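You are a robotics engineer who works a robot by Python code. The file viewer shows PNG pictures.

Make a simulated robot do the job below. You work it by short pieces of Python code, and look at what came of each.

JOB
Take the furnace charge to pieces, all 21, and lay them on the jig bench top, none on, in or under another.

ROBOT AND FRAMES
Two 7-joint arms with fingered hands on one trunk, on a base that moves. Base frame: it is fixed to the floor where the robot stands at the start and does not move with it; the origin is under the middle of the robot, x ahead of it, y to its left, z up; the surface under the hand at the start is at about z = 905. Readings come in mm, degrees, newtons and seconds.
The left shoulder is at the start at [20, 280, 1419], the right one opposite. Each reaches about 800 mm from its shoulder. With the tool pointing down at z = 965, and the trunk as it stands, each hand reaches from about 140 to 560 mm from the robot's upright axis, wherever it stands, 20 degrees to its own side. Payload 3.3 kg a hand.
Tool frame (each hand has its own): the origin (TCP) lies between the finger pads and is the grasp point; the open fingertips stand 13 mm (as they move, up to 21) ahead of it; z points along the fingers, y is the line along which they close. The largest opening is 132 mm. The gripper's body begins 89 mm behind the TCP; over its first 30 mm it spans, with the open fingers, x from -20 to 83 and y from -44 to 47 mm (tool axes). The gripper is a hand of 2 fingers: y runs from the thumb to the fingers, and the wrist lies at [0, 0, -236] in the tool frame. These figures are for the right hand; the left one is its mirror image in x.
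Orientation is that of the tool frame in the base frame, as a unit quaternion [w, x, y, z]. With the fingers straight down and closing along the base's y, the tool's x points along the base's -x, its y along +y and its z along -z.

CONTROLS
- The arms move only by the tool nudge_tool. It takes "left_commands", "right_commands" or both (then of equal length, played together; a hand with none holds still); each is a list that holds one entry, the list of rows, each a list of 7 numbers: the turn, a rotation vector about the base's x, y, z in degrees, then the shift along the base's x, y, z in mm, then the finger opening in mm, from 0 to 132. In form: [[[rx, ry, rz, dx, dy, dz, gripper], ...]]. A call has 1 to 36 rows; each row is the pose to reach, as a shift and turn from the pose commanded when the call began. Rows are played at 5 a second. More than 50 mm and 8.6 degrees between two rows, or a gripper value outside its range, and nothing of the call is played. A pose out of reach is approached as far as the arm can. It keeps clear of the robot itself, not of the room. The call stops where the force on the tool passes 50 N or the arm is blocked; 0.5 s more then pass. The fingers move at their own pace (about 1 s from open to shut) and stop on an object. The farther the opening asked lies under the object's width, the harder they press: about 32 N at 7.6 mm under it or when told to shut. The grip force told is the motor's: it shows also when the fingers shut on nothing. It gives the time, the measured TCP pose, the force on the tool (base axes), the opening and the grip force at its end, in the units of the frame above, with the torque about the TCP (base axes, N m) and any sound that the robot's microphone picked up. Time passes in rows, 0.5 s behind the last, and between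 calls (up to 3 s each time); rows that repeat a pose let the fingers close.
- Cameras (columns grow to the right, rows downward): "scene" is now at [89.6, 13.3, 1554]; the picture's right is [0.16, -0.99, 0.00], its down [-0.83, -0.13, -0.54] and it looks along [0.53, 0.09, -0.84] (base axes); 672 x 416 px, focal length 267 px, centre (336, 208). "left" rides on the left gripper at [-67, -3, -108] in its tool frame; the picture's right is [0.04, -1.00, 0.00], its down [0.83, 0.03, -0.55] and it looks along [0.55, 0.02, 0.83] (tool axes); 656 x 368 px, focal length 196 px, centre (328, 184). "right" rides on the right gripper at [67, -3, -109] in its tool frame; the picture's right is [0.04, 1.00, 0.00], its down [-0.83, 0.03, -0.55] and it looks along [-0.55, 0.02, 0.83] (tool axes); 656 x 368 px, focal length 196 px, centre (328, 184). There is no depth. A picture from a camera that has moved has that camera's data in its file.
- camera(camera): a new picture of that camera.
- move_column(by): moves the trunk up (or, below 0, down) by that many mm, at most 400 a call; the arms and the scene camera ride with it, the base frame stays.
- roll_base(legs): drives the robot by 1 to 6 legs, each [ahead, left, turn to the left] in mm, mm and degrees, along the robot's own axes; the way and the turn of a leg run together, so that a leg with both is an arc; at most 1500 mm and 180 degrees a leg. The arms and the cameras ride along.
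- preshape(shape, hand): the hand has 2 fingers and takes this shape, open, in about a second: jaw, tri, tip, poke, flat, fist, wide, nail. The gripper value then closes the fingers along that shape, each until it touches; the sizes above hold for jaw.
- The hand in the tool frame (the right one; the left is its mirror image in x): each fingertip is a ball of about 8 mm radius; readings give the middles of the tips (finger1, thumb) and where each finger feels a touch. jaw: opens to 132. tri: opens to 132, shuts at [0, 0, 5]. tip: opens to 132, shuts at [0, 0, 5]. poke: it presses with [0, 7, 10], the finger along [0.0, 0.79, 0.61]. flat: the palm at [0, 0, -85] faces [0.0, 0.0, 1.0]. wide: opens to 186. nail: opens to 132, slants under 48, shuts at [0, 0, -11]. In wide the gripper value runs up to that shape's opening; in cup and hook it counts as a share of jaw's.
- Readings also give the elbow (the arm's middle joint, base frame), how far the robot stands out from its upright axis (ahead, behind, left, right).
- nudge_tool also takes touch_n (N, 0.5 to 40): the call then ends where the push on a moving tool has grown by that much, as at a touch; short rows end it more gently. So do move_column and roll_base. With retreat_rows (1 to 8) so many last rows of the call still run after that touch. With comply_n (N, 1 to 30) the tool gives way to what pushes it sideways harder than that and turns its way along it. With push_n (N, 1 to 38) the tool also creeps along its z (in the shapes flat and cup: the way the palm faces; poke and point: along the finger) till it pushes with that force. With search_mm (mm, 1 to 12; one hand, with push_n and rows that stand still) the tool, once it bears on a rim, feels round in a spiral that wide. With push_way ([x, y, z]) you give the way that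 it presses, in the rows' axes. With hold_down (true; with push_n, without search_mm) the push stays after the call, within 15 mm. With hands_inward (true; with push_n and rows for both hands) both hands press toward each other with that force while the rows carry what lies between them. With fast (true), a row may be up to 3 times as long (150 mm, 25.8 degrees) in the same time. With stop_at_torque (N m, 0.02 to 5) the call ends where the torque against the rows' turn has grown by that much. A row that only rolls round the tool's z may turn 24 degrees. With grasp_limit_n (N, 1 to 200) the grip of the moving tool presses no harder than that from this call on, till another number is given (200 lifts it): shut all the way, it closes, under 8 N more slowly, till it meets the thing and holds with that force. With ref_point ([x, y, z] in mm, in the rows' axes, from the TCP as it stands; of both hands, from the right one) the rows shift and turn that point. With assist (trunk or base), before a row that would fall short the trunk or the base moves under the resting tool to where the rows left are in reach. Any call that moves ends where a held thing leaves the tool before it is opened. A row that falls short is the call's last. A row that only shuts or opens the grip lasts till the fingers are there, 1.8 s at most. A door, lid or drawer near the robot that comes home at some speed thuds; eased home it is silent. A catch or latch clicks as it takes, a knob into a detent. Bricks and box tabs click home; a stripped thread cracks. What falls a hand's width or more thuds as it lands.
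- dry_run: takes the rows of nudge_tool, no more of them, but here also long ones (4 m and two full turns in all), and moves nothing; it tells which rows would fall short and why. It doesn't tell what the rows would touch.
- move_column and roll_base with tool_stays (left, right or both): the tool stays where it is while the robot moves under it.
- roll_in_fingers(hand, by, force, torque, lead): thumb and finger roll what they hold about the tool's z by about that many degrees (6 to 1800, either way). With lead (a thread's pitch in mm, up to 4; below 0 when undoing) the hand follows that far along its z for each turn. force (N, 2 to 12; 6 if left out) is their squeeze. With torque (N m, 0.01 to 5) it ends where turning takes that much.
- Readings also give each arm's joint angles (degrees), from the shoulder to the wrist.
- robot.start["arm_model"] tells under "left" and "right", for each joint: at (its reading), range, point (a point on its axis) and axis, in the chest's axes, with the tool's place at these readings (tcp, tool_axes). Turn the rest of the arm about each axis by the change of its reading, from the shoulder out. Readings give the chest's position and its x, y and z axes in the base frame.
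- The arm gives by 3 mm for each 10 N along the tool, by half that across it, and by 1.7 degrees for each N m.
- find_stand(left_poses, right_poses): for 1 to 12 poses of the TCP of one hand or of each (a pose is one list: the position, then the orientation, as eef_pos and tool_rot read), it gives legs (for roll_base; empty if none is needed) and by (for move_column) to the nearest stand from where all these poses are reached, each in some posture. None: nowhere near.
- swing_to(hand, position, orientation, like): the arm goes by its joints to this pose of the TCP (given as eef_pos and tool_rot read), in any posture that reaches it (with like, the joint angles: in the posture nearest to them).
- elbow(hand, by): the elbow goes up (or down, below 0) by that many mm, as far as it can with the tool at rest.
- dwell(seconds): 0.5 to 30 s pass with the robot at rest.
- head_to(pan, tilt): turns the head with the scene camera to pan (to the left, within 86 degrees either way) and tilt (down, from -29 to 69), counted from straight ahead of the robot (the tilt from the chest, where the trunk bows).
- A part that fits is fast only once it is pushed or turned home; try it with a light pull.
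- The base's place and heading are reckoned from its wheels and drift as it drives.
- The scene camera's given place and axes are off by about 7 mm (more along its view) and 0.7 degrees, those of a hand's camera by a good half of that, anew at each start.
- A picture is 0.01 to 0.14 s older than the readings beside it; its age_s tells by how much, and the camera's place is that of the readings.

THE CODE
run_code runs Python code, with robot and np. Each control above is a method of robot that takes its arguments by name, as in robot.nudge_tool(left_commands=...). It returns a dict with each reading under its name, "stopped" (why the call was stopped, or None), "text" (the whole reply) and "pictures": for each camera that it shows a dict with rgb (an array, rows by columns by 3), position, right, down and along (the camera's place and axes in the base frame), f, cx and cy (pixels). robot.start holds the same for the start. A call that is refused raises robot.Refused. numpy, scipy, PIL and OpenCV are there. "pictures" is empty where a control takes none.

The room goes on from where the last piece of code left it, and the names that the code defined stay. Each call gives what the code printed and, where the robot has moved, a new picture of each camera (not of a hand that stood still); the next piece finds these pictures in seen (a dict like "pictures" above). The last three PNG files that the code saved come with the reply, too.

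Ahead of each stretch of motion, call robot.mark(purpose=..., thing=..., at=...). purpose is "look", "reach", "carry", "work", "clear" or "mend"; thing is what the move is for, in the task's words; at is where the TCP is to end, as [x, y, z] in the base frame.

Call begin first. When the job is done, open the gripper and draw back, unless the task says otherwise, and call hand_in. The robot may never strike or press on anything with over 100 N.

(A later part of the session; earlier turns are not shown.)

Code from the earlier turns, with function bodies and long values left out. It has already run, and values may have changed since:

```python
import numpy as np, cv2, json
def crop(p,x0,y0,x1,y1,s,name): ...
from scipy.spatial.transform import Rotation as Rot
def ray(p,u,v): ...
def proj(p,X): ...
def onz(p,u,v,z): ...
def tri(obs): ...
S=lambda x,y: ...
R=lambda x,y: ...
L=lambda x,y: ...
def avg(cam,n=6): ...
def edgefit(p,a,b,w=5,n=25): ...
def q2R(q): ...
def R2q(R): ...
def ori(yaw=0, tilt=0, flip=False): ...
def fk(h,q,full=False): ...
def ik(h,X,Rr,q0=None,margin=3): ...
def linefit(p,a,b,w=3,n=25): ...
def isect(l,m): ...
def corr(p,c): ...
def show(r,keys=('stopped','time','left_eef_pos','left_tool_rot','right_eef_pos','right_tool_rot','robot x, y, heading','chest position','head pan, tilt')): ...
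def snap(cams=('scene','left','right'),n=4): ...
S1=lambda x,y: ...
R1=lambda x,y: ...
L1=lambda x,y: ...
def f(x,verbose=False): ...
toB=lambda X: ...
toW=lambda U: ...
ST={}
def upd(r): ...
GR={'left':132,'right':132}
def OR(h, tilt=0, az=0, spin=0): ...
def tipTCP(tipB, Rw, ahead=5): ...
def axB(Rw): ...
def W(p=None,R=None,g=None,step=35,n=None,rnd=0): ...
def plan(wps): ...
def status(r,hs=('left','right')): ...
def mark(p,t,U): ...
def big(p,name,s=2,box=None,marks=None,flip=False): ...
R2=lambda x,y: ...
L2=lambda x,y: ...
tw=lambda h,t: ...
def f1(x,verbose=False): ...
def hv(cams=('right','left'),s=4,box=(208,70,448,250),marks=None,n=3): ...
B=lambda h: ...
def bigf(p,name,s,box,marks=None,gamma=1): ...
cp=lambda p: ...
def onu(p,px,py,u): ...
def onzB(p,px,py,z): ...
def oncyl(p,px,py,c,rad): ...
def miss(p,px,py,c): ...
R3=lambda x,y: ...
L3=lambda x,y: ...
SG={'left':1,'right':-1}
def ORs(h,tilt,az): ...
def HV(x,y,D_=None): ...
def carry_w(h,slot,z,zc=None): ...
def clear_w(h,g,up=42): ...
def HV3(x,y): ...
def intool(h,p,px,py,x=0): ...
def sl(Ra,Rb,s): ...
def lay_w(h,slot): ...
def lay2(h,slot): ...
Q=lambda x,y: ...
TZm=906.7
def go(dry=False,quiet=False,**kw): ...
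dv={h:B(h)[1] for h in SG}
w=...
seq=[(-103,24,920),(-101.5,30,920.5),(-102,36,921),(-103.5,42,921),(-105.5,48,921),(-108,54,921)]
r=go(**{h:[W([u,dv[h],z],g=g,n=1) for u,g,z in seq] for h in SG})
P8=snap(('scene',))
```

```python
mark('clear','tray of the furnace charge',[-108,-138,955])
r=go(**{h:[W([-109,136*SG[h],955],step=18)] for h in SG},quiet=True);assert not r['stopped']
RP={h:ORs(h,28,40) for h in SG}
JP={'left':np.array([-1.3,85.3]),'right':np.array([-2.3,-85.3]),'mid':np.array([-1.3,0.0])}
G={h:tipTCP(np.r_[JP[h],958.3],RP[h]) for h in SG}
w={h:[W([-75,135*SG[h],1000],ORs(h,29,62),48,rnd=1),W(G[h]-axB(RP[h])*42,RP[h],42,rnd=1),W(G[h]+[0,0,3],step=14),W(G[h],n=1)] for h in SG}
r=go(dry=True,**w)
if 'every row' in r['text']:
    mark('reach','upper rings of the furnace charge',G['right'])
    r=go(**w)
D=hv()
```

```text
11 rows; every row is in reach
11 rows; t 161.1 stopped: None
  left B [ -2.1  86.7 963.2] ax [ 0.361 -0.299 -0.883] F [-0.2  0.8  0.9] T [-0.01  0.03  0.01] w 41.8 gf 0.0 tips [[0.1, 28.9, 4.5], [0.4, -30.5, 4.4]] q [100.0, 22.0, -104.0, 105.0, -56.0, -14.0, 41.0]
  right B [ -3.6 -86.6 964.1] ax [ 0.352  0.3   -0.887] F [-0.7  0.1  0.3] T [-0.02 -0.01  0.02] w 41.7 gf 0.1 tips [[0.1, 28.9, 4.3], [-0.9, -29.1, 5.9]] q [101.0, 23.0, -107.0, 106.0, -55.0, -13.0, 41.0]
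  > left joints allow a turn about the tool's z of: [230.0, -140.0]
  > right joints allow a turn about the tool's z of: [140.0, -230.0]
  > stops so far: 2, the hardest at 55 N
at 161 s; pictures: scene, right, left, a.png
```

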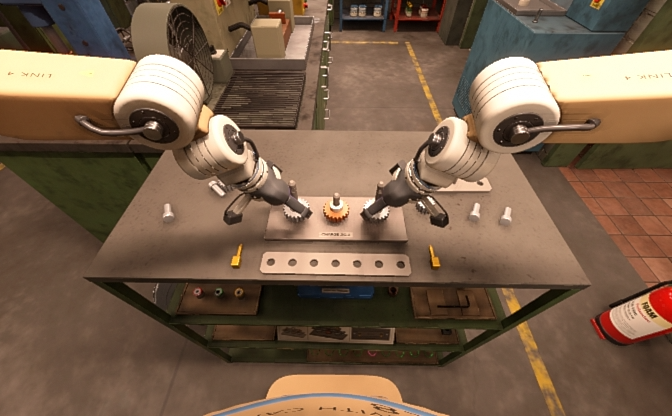

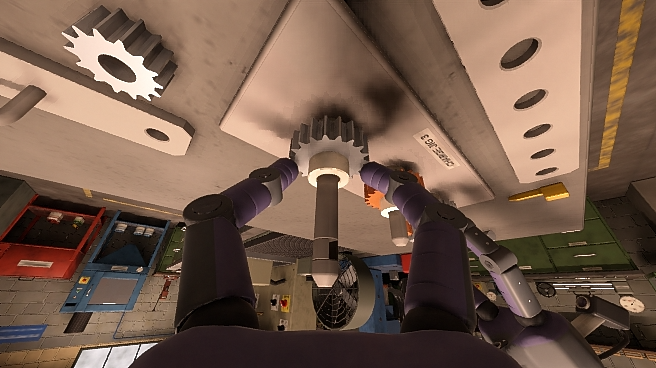

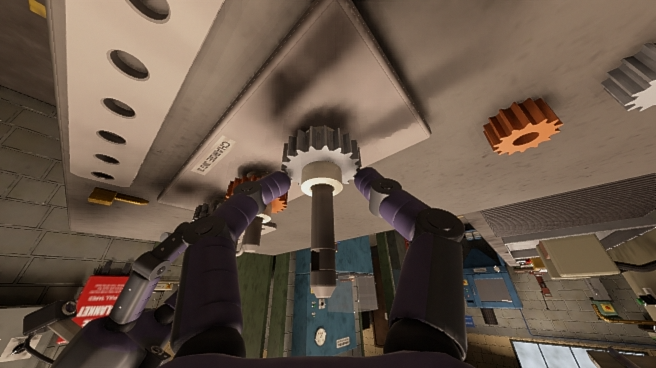

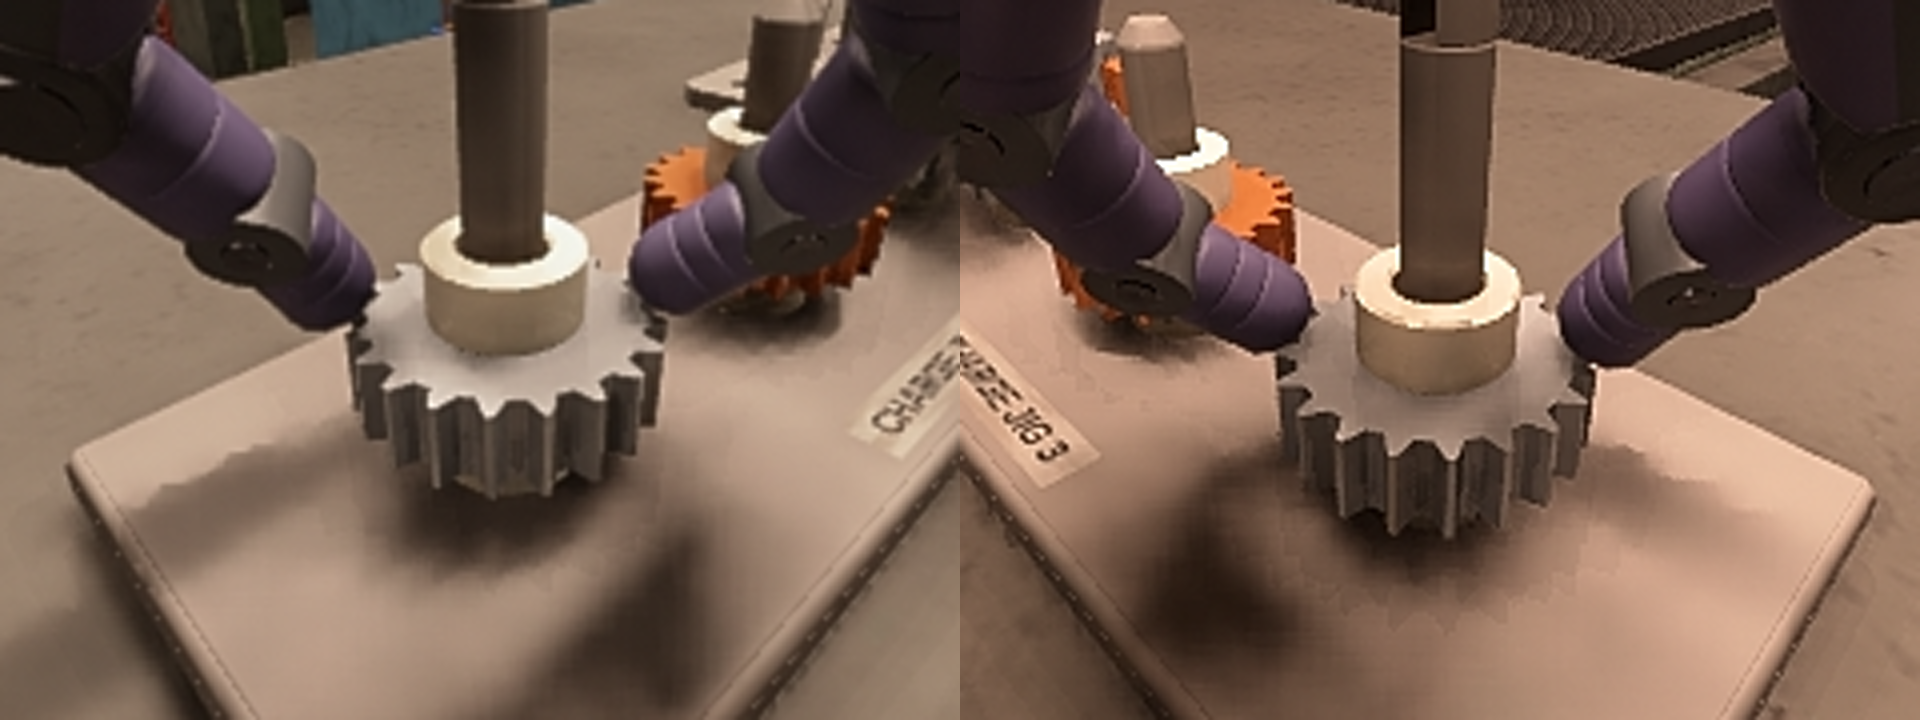

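```python
mark('reach','upper rings of the furnace charge',G['right'])
r=go(**{h:[W(B(h)+[0,0,-0.6],g=32,n=1),W(g=0),W(n=3)] for h in SG},grasp_limit_n=10)
D=hv()
```

```text
5 rows; t 163.0 stopped: None
  left B [ -2.1  86.7 963.1] ax [ 0.36  -0.301 -0.883] F [-0.3  0.9  0.2] T [-0.01 -0.01 -0.02] w 36.5 gf 6.7 tips [[0.5, 27.2, 5.0], [0.1, -25.3, 3.7]] q [100.0, 22.0, -104.0, 105.0, -56.0, -14.0, 40.0]
  right B [ -3.5 -86.6 963.8] ax [ 0.352  0.302 -0.886] F [-1.   1.   1.2] T [ 0.03 -0.02  0.03] w 36.8 gf 4.3 tips [[-0.3, 27.2, 5.8], [0.2, -24.1, 4.0]] q [101.0, 23.0, -107.0, 106.0, -55.0, -13.0, 41.0]
  > left_mean force: [-0.62, -0.58, 0.93]
  > left_touch: [[-5.1, 25.8, 14.1], [-3.6, -28.2, 12.8]]
  > right_mean force: [-1.12, 0.47, 1.19]
  > right_touch: [[3.8, 25.1, 14.2], [3.5, -27.0, 12.8]]
  > left joints allow a turn about the tool's z of: [230.0, -140.0]
  > right joints allow a turn about the tool's z of: [140.0, -230.0]
  > stops so far: 2, the hardest at 55 N
at 163 s; pictures: scene, right, left, a.png
```

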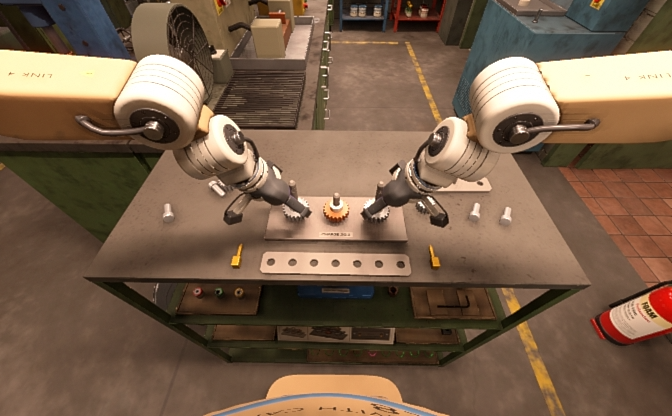

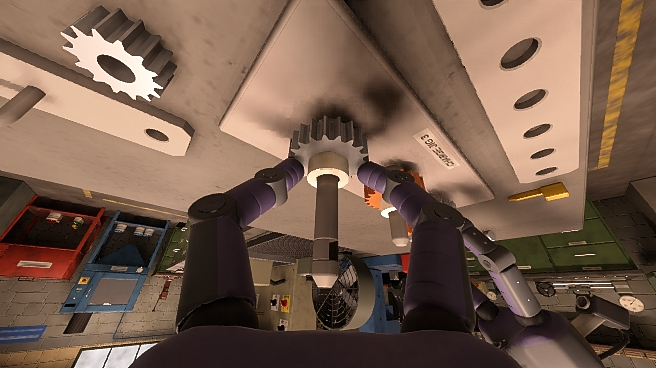

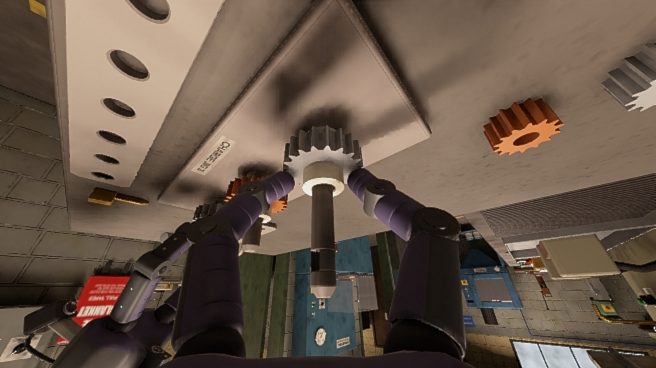

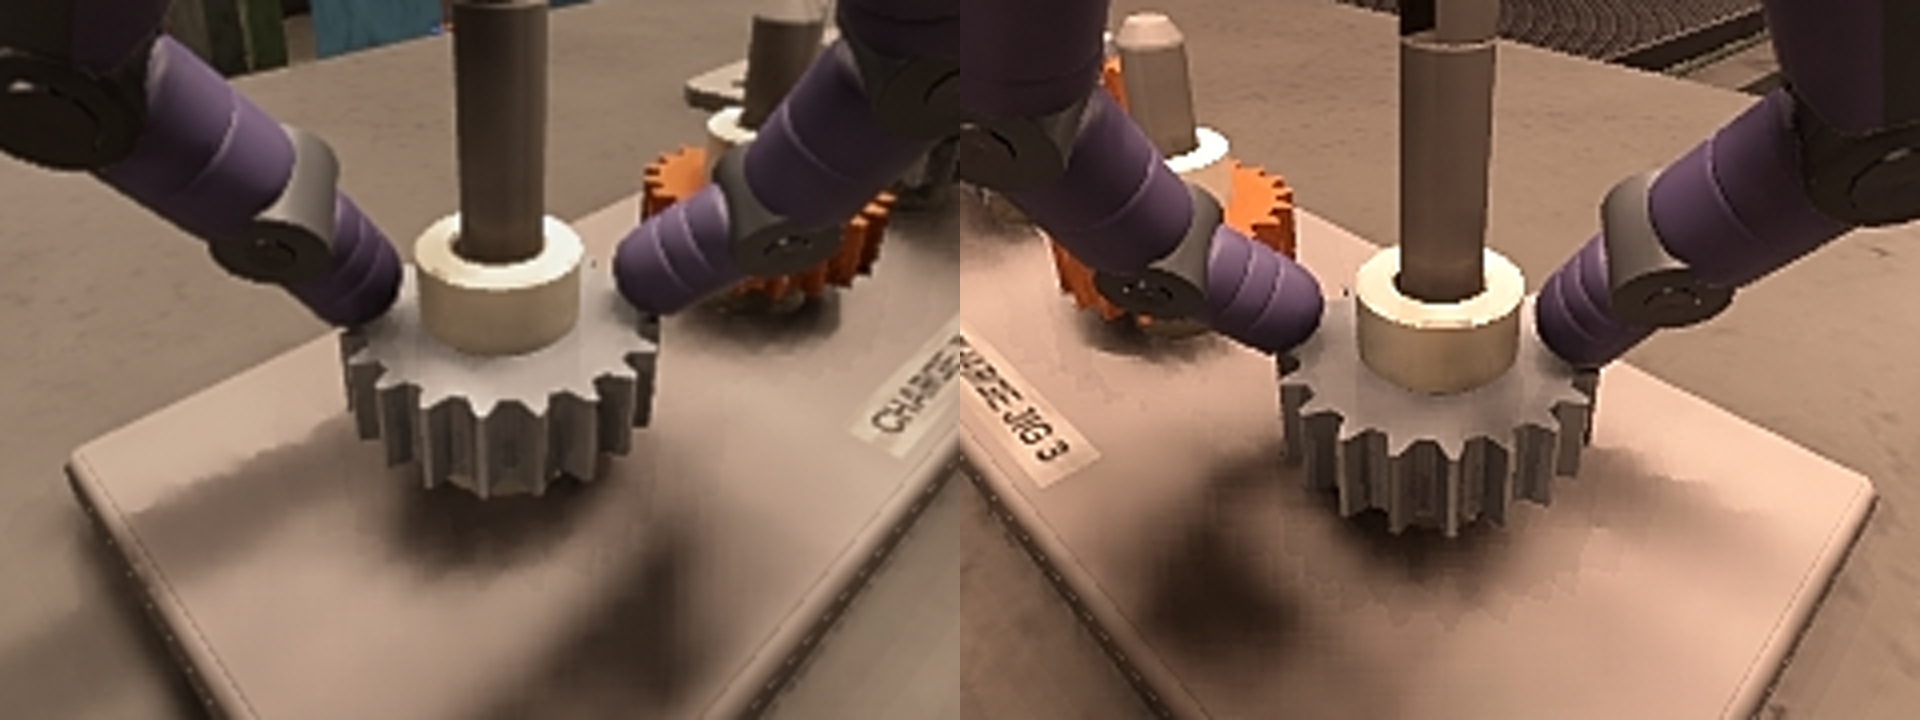

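```python
print({h:B(h).round(1) for h in SG})
mark('mend','upper rings of the furnace charge',B('right')+[0,0,1.8])
r=go(**{h:[W(B(h)+[0,0,1.8],n=1),W(n=4)] for h in SG})
D=hv()
```

```text
{'left': array([ -2.5,  86.8, 962.6]), 'right': array([ -3.7, -86.7, 963.1])}
5 rows; t 164.3 stopped: None
  left B [ -2.9  88.  964.1] ax [ 0.361 -0.299 -0.883] F [ 0.2 -0.2 -0.8] T [0.02 0.   0.02] w 35.5 gf 9.7 tips [[0.1, 26.2, 4.6], [-0.2, -26.1, 4.9]] q [100.0, 22.0, -104.0, 106.0, -56.0, -14.0, 41.0]
  right B [ -3.8 -86.8 963.9] ax [ 0.354  0.3   -0.886] F [ 0.5  0.7 -1.4] T [ 0.01 -0.04 -0.01] w 35.5 gf 4.3 tips [[0.4, 26.3, 5.2], [-0.3, -25.0, 5.0]] q [102.0, 23.0, -107.0, 107.0, -55.0, -13.0, 41.0]
  > left_mean force: [0.27, -0.36, -0.93]
  > left_touch: [[-4.9, 26.2, 13.6], [-4.6, -28.2, 13.6]]
  > right_mean force: [-0.1, 0.75, -1.28]
  > right_touch: [[3.7, 25.7, 14.1], [3.8, -28.2, 14.5]]
  > left joints allow a turn about the tool's z of: [230.0, -140.0]
  > right joints allow a turn about the tool's z of: [140.0, -230.0]
  > stops so far: 2, the hardest at 55 N
at 164 s; pictures: scene, a.png
```

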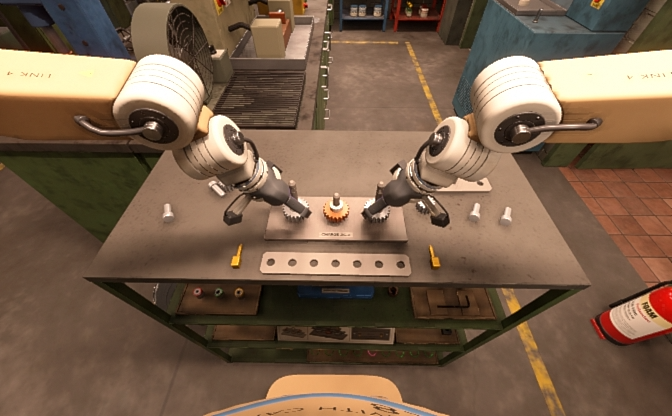

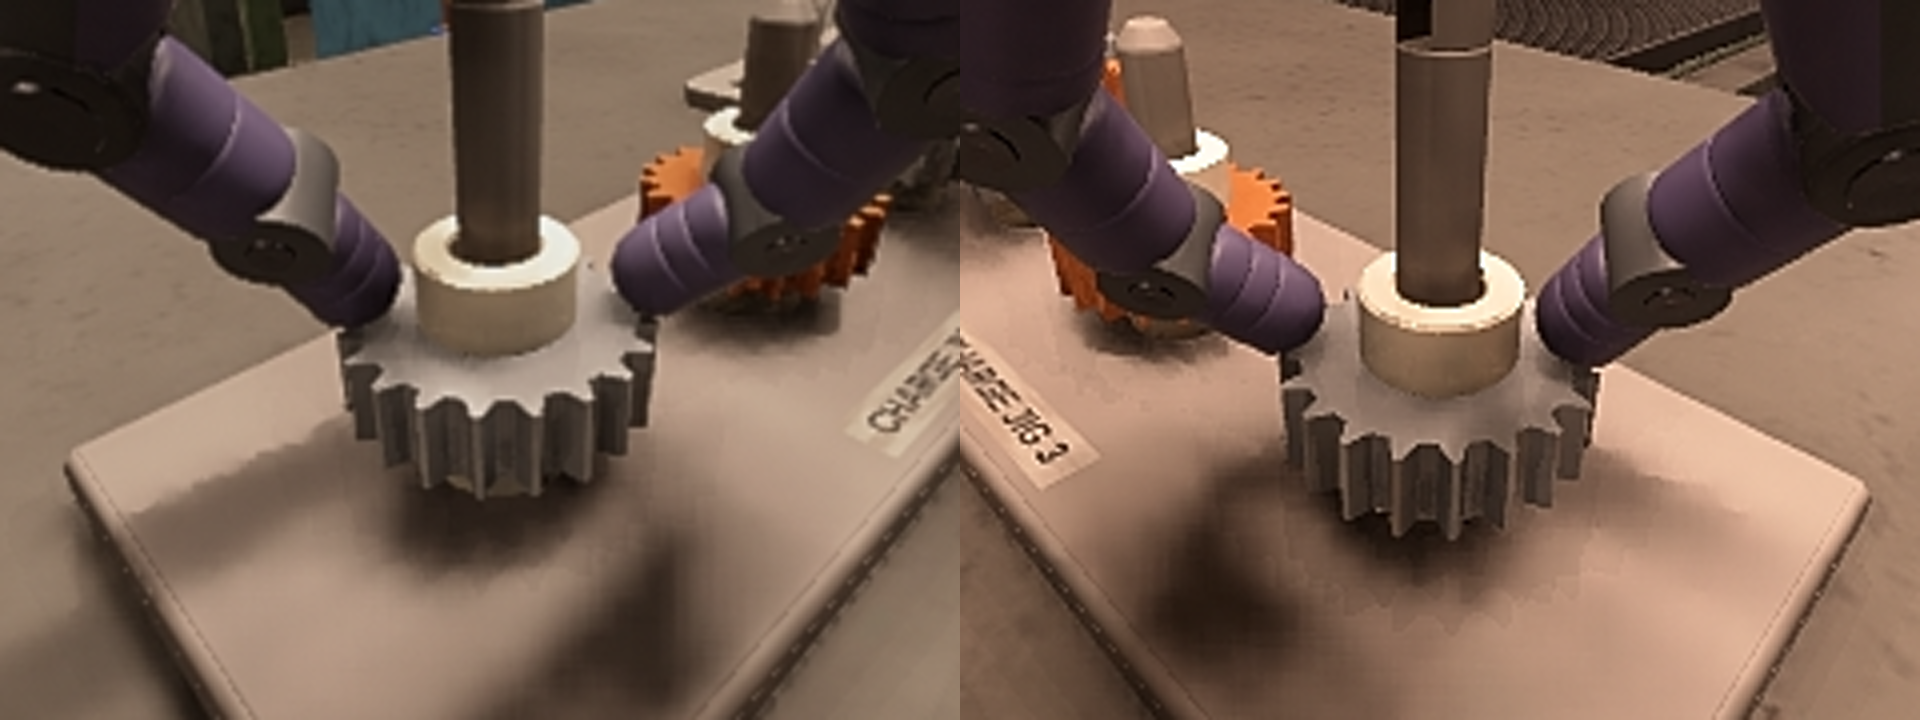

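```python
G={h:tipTCP(np.r_[JP[h],960.3],RP[h]) for h in SG};print(G)
mark('mend','upper rings of the furnace charge',G['right'])
r=go(**{h:[W(g=43,n=1),W(G[h]+[0,0,3.5],n=1),W(n=1),W(g=31,n=2),W(n=1),W(G[h],n=1),W(n=1),W(g=0),W(n=3)] for h in SG},grasp_limit_n=9)
D=hv()
```

```text
{'left': array([ -3.09818041,  86.80885252, 964.71473796]), 'right': array([ -4.09818041, -86.80885252, 964.71473796])}
12 rows; t 169.3 stopped: None
  left B [ -2.9  85.4 965.3] ax [ 0.361 -0.299 -0.883] F [ 0.6 -0.2  1.3] T [-0.   -0.04  0.01] w 25.2 gf 3.1 tips [[0.7, 20.0, 5.3], [-0.1, -20.9, 4.7]] q [100.0, 22.0, -104.0, 106.0, -57.0, -14.0, 41.0]
  right B [ -4.7 -86.5 965.4] ax [ 0.354  0.3   -0.886] F [-1.1 -0.8  2.4] T [-0.02 -0.04  0.  ] w 21.9 gf 6.2 tips [[-0.1, 15.6, 4.5], [-0.2, -18.3, 3.9]] q [102.0, 24.0, -106.0, 107.0, -55.0, -13.0, 41.0]
  > left_mean force: [0.05, 0.14, 1.44]
  > left_touch: [[-2.0, 15.7, 6.3], [-1.3, -15.6, 5.7]]
  > right_mean force: [-0.25, -0.03, 1.58]
  > right_touch: [[-0.3, 13.6, 3.5], [2.1, -17.4, 8.2]]
  > left joints allow a turn about the tool's z of: [230.0, -140.0]
  > right joints allow a turn about the tool's z of: [140.0, -230.0]
  > stops so far: 2, the hardest at 55 N
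at 169 s; pictures: scene, right, left, a.png
```

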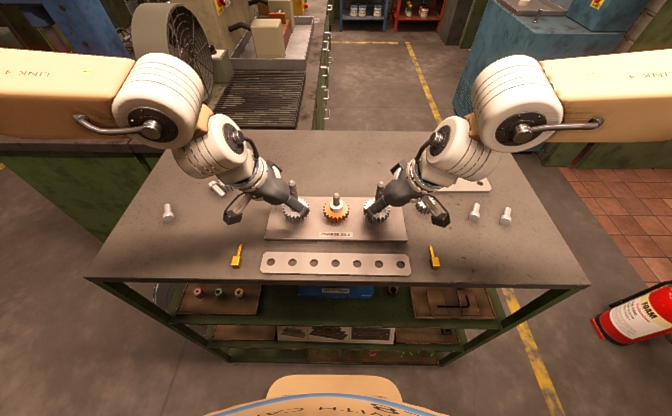

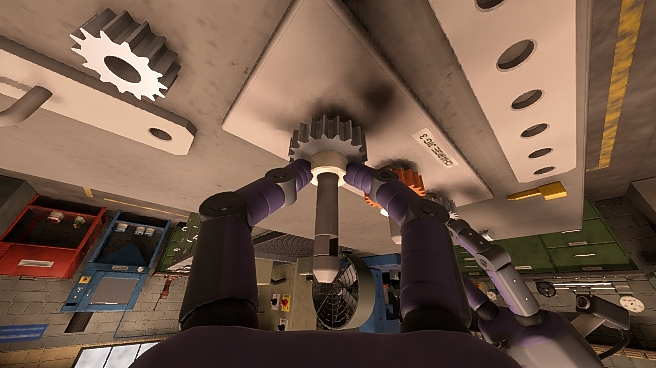

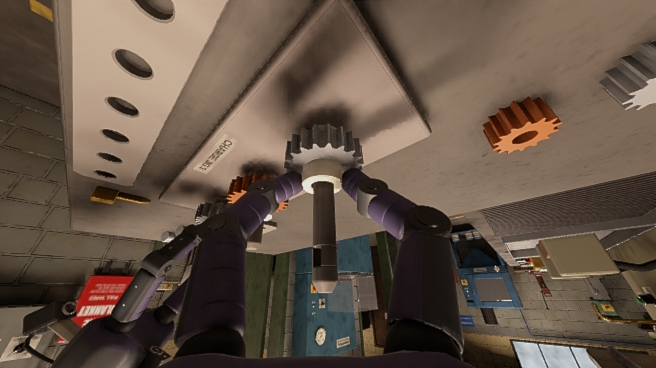

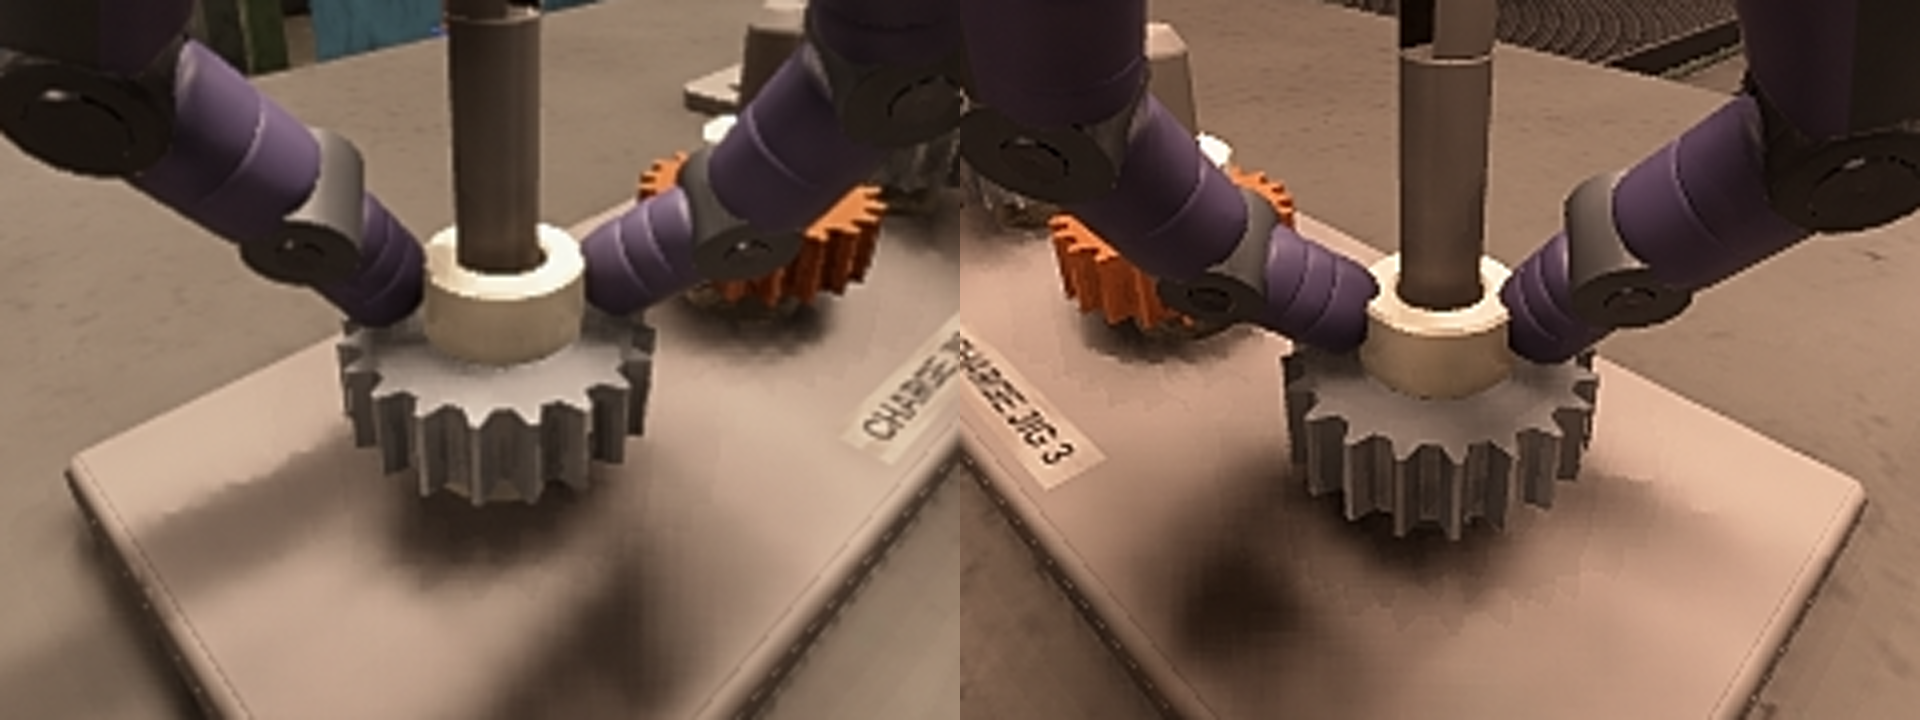

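```python
Z0={h:B(h)[2] for h in SG}
mark('carry','upper rings of the furnace charge',B('right')+[0,0,88])
r=go(**{h:[W(n=1),W(B(h)+[0,0,8],step=4),W(B(h)+[0,0,88],step=12)] for h in SG})
D=hv()
```

```text
10 rows; t 171.8 stopped: None
  left B [  -1.8   86.2 1053.8] ax [ 0.36  -0.301 -0.883] F [0.  0.1 0.3] T [ 0.03 -0.02  0.01] w 24.2 gf 4.1 tips [[0.7, 20.0, 5.3], [-0.7, -20.7, 4.9]] q [109.0, 23.0, -98.0, 106.0, -65.0, -4.0, 45.0]
  right B [  -4.6  -87.8 1052.3] ax [ 0.354  0.3   -0.886] F [ 0.1 -0.3 -0.5] T [ 0.03 -0.01 -0.01] w 19.3 gf 4.9 tips [[-0.1, 15.6, 4.5], [0.3, -17.6, 4.5]] q [112.0, 24.0, -100.0, 108.0, -62.0, -2.0, 46.0]
  > left_touch: [[0.1, 13.2, 5.5], [0.7, -13.7, 5.1]]
  > right_touch: [[-0.8, 12.8, 5.6], [-0.2, -14.0, 4.8]]
  > left joints allow a turn about the tool's z of: [230.0, -130.0]
  > right joints allow a turn about the tool's z of: [130.0, -230.0]
  > stops so far: 2, the hardest at 55 N
at 172 s; pictures: scene, right, left, a.png
```

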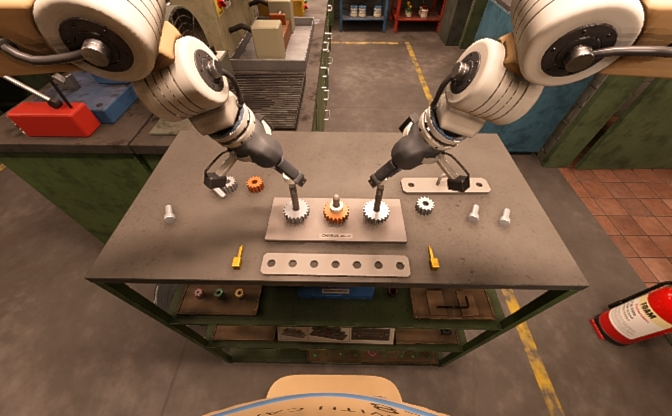

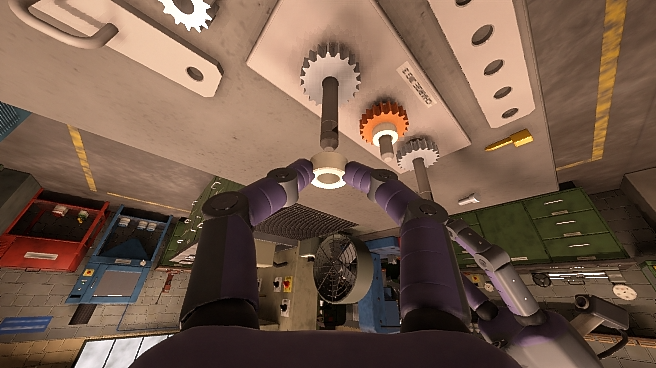

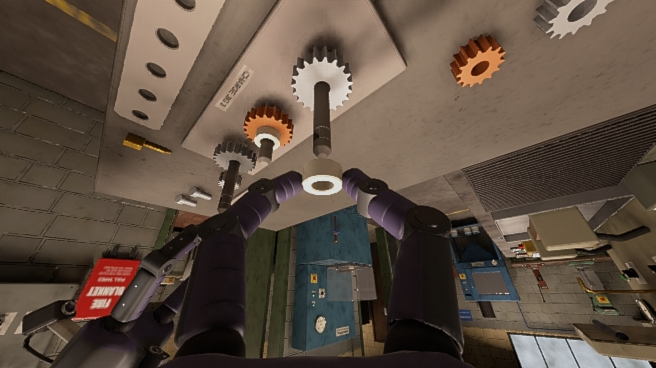

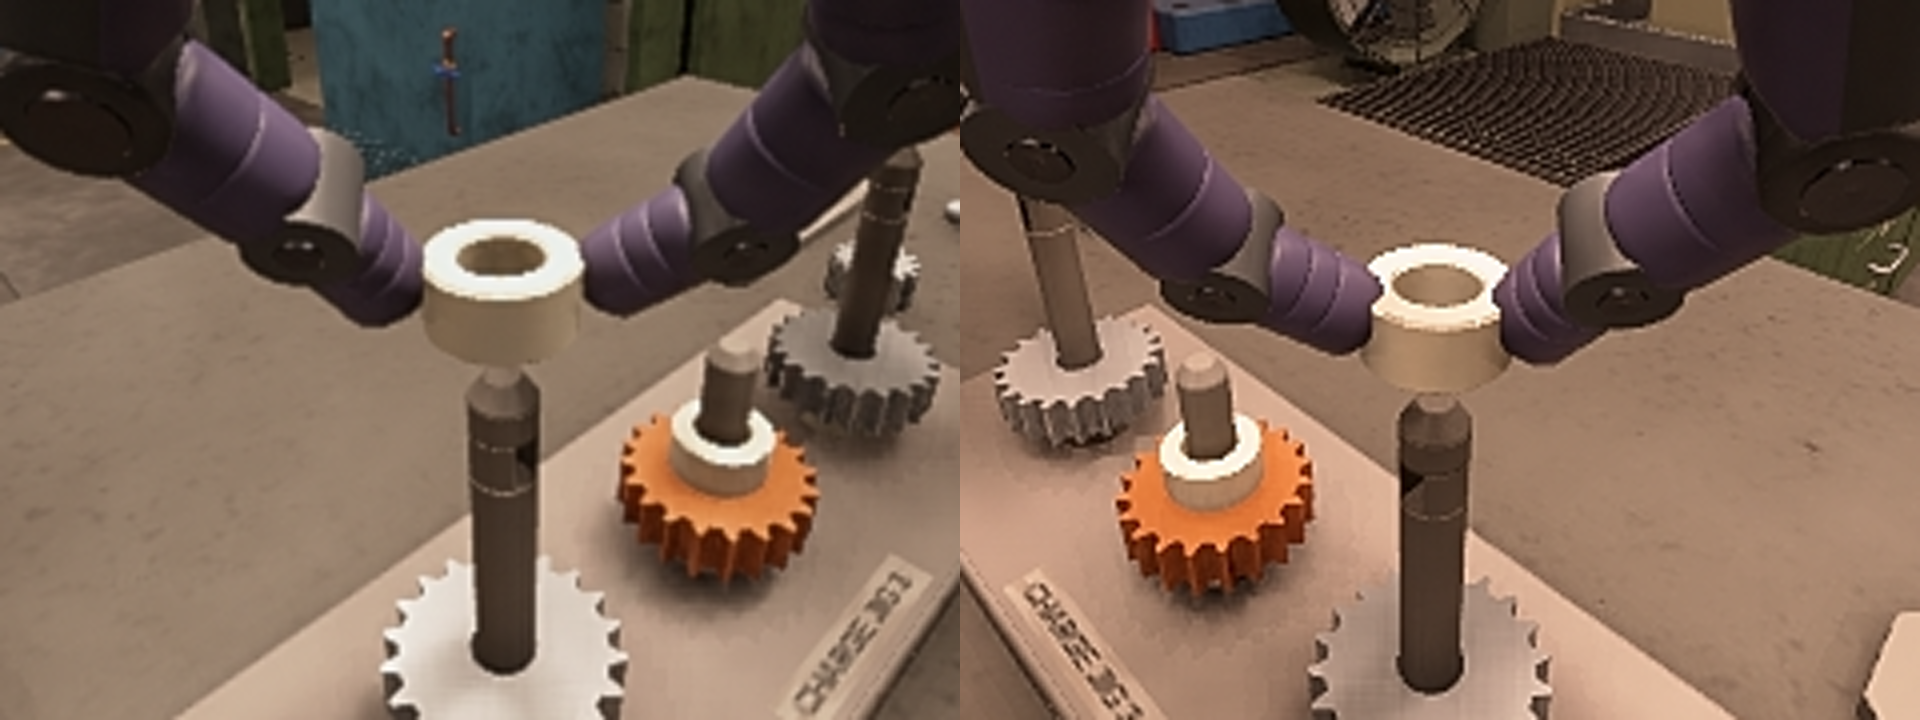

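```python
def carry_w(h,slot,z,up=3):
    p=B(h);s=np.array([slot[0],slot[1],z]);d=s[:2]-p[:2];L=np.linalg.norm(d);e=d/L
    a=np.r_[p[:2]+e*min(L*.7,max(L-70,75)),p[2]+up]
    return [W(a,step=28,rnd=1),W(s+[-e[0]*4,-e[1]*4,42],step=32,rnd=1),W(s+[0,0,8],step=18),W(s,step=4)]
w={'left':carry_w('left',(102,135),920.2),'right':carry_w('right',(102,-126),920.2)}
r=go(dry=True,**w)
if 'every row' in r['text']:
    mark('carry','upper rings of the furnace charge',[102,-126,920])
    r=go(**w)
D=hv()
```

```text
11 rows; every row is in reach
11 rows; t 174.5 stopped: None
  left B [102.1 135.1 921. ] ax [ 0.366 -0.298 -0.881] F [ 0.4 -0.5  0.5] T [-0.02 -0.02 -0.01] w 24.6 gf 4.0 tips [[0.7, 20.0, 5.3], [-0.7, -20.7, 4.9]] q [92.0, 20.0, -108.0, 74.0, -46.0, -2.0, 15.0]
  right B [ 102.2 -126.5  920.1] ax [ 0.358  0.297 -0.885] F [ 0.4  0.3 -0.9] T [ 0.02  0.   -0.01] w 18.7 gf 3.8 tips [[0.1, 16.2, 4.6], [0.3, -17.6, 4.5]] q [94.0, 20.0, -112.0, 74.0, -44.0, 0.0, 18.0]
  > left_touch: [[-0.2, 14.3, 5.9], [-0.5, -16.1, 4.7]]
  > right_touch: [[-1.5, 12.9, 4.7], [-0.3, -13.6, 4.6]]
  > left joints allow a turn about the tool's z of: [210.0, -260.0]
  > right joints allow a turn about the tool's z of: [260.0, -210.0]
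  > stops so far: 2, the hardest at 55 N
at 175 s; pictures: scene, right, left, a.png
```

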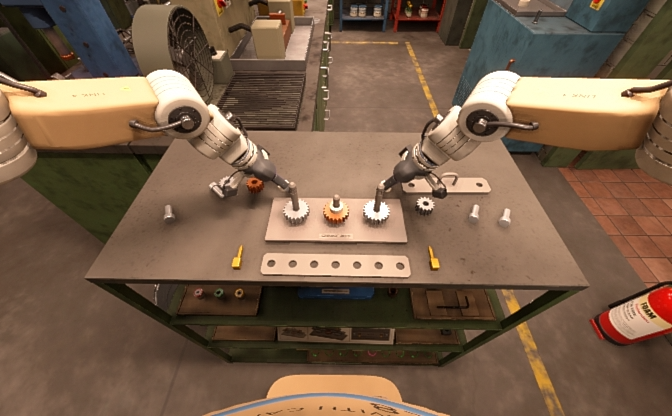

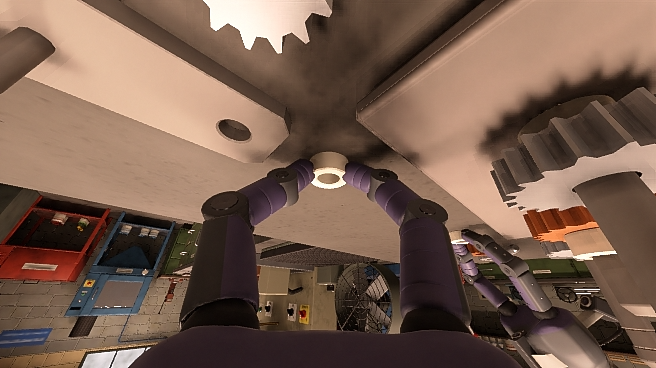

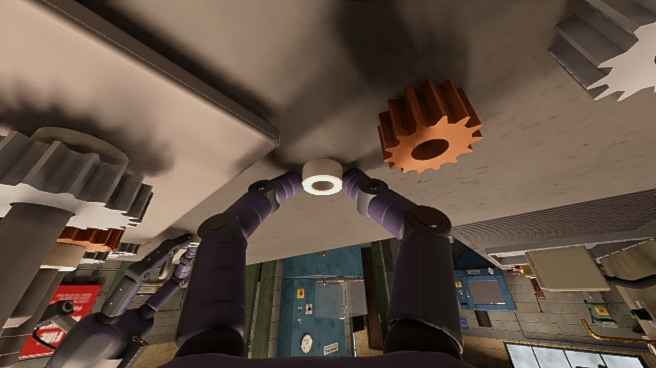

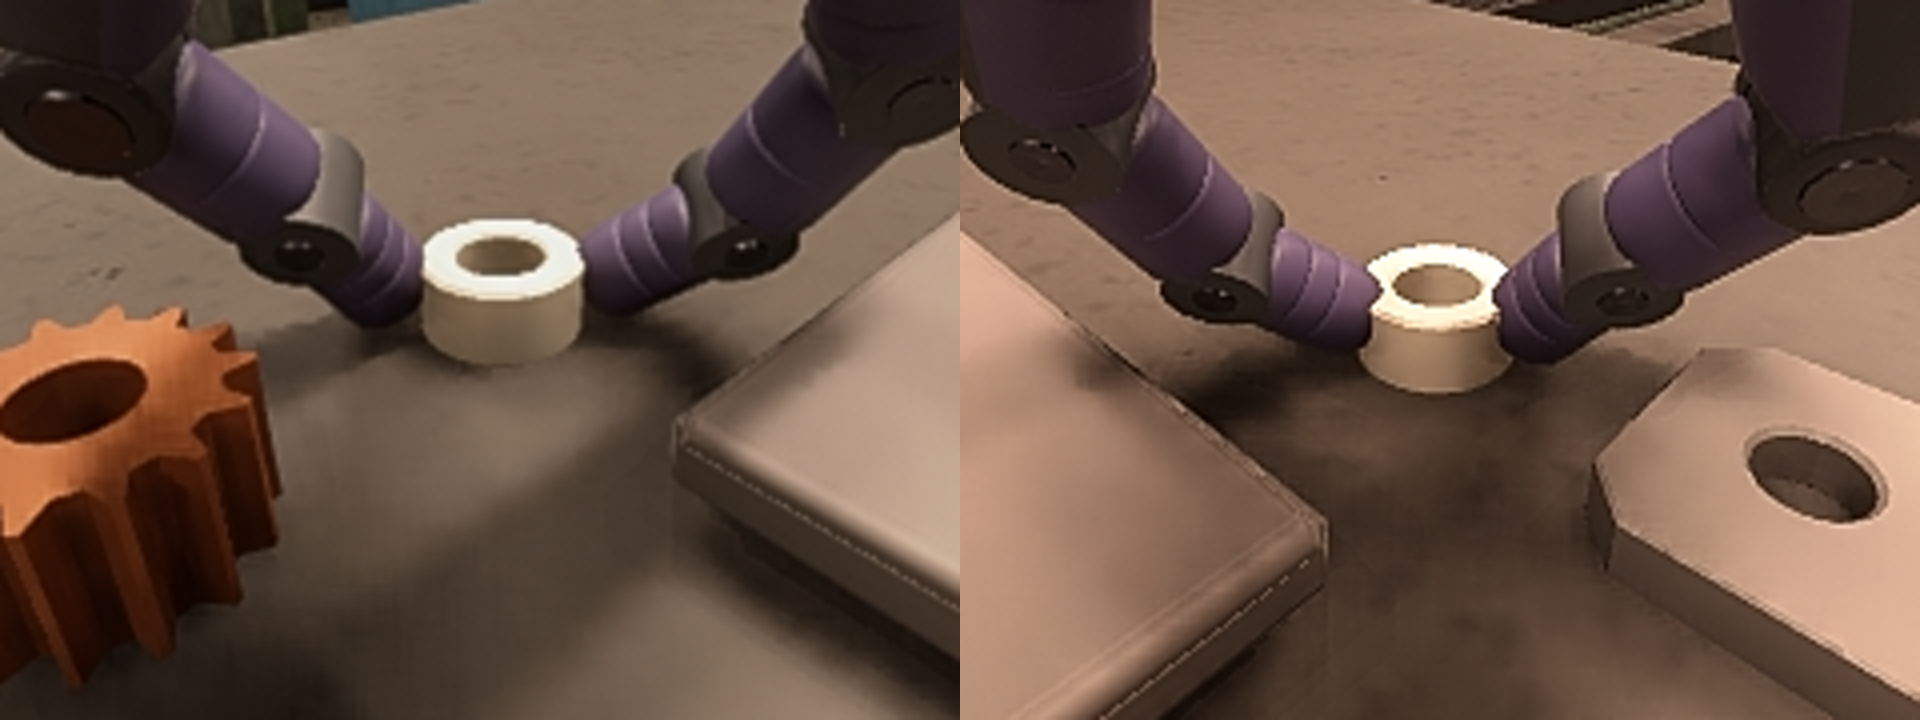

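```python
OBS={ # name: (u,v,radius,top)
'postL':(-1.5,85,7,1026),'postR':(-2,-85,7,1026),'postM':(-1.7,0,7,994),
'gearL':(-1.5,85,27,950.5),'gearR':(-2,-85,27,950.5),'gearM':(-1.7,0,27,950.5),
'pinionCu':(100,201,20.5,927.5),'pinionL':(101,267,20.5,927.5),'pinionR':(36,-204,20.5,927.5),
'pF1':(94,300,11,926),'pF2':(82,287,7,920),'pF3':(70,274,7,919),
'pL1':(-5,373,11,926),'pL2':(12,382,7,920),'pL3':(28,391,7,919),
'pRa1':(-3,-375,11,926),'pRa2':(14,-385,7,920),'pRa3':(31,-395,7,919),
'pRb1':(11,-309,11,926),'pRb2':(28,-319,7,920),'pRb3':(45,-329,7,919),
'cL1':(-113,195,12,921),'cL2':(-92,195,5,916),'cL3':(-74,195,5,916),'cR1':(-113,-195,12,921),'cR2':(-92,-195,5,916),'cR3':(-74,-195,5,916),
'h1':(112,-290,6,951),'h2':(112,-270,6,951),'h3':(112,-250,6,951),'ringL1':(104,133.5,14,920),'ringR1':(104,-124.5,14,920)}
def hand_spheres(h,w):
    out=[]
    for s in(1,-1):
        J_=[(w/2+8.5,5,8.5),(w/2+21,-10,10.5),(.3*w+46,-40,13),(36,-90,13)]
        for a,b in zip(J_,J_[1:]):
            for t in np.linspace(0,1,5): y,z,rr=np.array(a)*(1-t)+np.array(b)*t;out.append([0,s*y,z,rr])
        out+= [[0,s*22,-110,25],[0,s*15,-135,30]]
    out+=[[0,0,-110,25],[0,0,-170,42],[0,0,-210,48],[-SG[h]*72,0,-115,22],[-SG[h]*48,0,-128,15]]
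    return np.array(out)
def clearance(skip=(),**wps):
    c=plan(wps);res={}
    for h in wps:
        rows=np.array([[0,0,0,0,0,0,GR[h]]]+c[h+'_commands'][0]);best=(999,)
        for i in range(len(rows)-1):
            for t in(.33,.66,1):
                x=rows[i]*(1-t)+rows[i+1]*t;Rw=Rot.from_rotvec(np.radians(x[:3]))*ST[h]['R'];S_=hand_spheres(h,x[6] if x[6]>0 else ST[h]['w'])
                X=toB(Rw.apply(S_[:,:3])+ST[h]['p']+x[3:6])
                for k,(u,v,rr,top) in OBS.items():
                    if k in skip: continue
                    d=np.hypot(np.maximum(np.hypot(X[:,0]-u,X[:,1]-v)-rr,0),np.maximum(X[:,2]-top,0))-S_[:,3]
                    if d.min()<best[0]: best=(round(d.min(),1),k,i+1,int(d.argmin()))
        res[h]=best
    print('clearance',res);return res
RM={h:ORs(h,15,45) for h in SG}
RPL=ORs('left',28,43)
GMr=tipTCP([-2,-0.2,960.3],RM['right']);GPl=tipTCP([100,267,916.5],RPL)
cl={h:[W(g=42,n=2),W(B(h)+[0,0,42],step=22)] for h in SG}
w={'left':[W([98,200,990],g=50,rnd=1),W(GPl-axB(RPL)*10+[0,0,45],RPL,54,rnd=1),W(GPl+[0,0,20],n=1),W(GPl,step=10)],
   'right':[W([70,-90,1032],ORs('right',24,42),40,rnd=1),W([2,-14,1025],RM['right'],38,rnd=1),W(GMr+[0,0,22],g=36,step=22),W(GMr+[0,0,4],g=32,step=10)]}
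clearance(skip=('pinionL','gearM','ringL1','ringR1'),**{h:cl[h]+w[h] for h in SG});go(dry=True,**{h:cl[h]+w[h] for h in SG})
```

```text
clearance {'left': (np.float64(6.4), 'pinionCu', 2, 23), 'right': (np.float64(7.3), 'postM', 11, 0)}
14 rows; every row is in reach
at 175 s; pictures: scene
```

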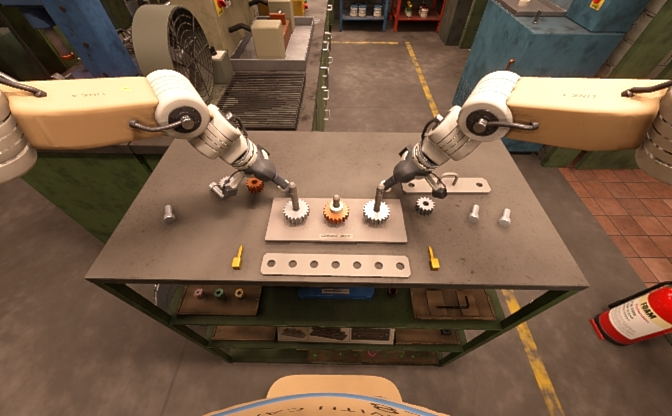

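```python
mark('clear','upper rings of the furnace charge',B('right')+[0,0,42])
r=go(**cl,quiet=True);assert not r['stopped']
mark('reach','middle upper ring of the furnace charge, and the pinion that the fallen pin touches',GMr)
r=go(**w)
D=hv()
```

```text
10 rows; t 179.6 stopped: None
  left B [ 97.3 268.7 922.6] ax [ 0.342 -0.324 -0.882] F [-0.6 -0.3 -0.6] T [ 0.02  0.02 -0.03] w 53.9 gf 0.0 tips [[0.5, 35.0, 4.9], [0.1, -35.7, 4.0]] q [95.0, 38.0, -112.0, 75.0, -43.0, 10.0, -1.0]
  right B [-2.900e+00 -6.000e-01  9.696e+02] ax [ 0.186  0.187 -0.964] F [-0.4 -0.1  0. ] T [-0.   -0.01  0.01] w 30.7 gf 0.0 tips [[0.4, 22.8, 5.4], [-0.1, -24.3, 4.6]] q [104.0, -2.0, -107.0, 77.0, -63.0, 7.0, 37.0]
  > left joints allow a turn about the tool's z of: [190.0, -200.0]
  > right joints allow a turn about the tool's z of: [150.0, -180.0]
  > stops so far: 2, the hardest at 55 N
at 180 s; pictures: scene, right, left, a.png
```

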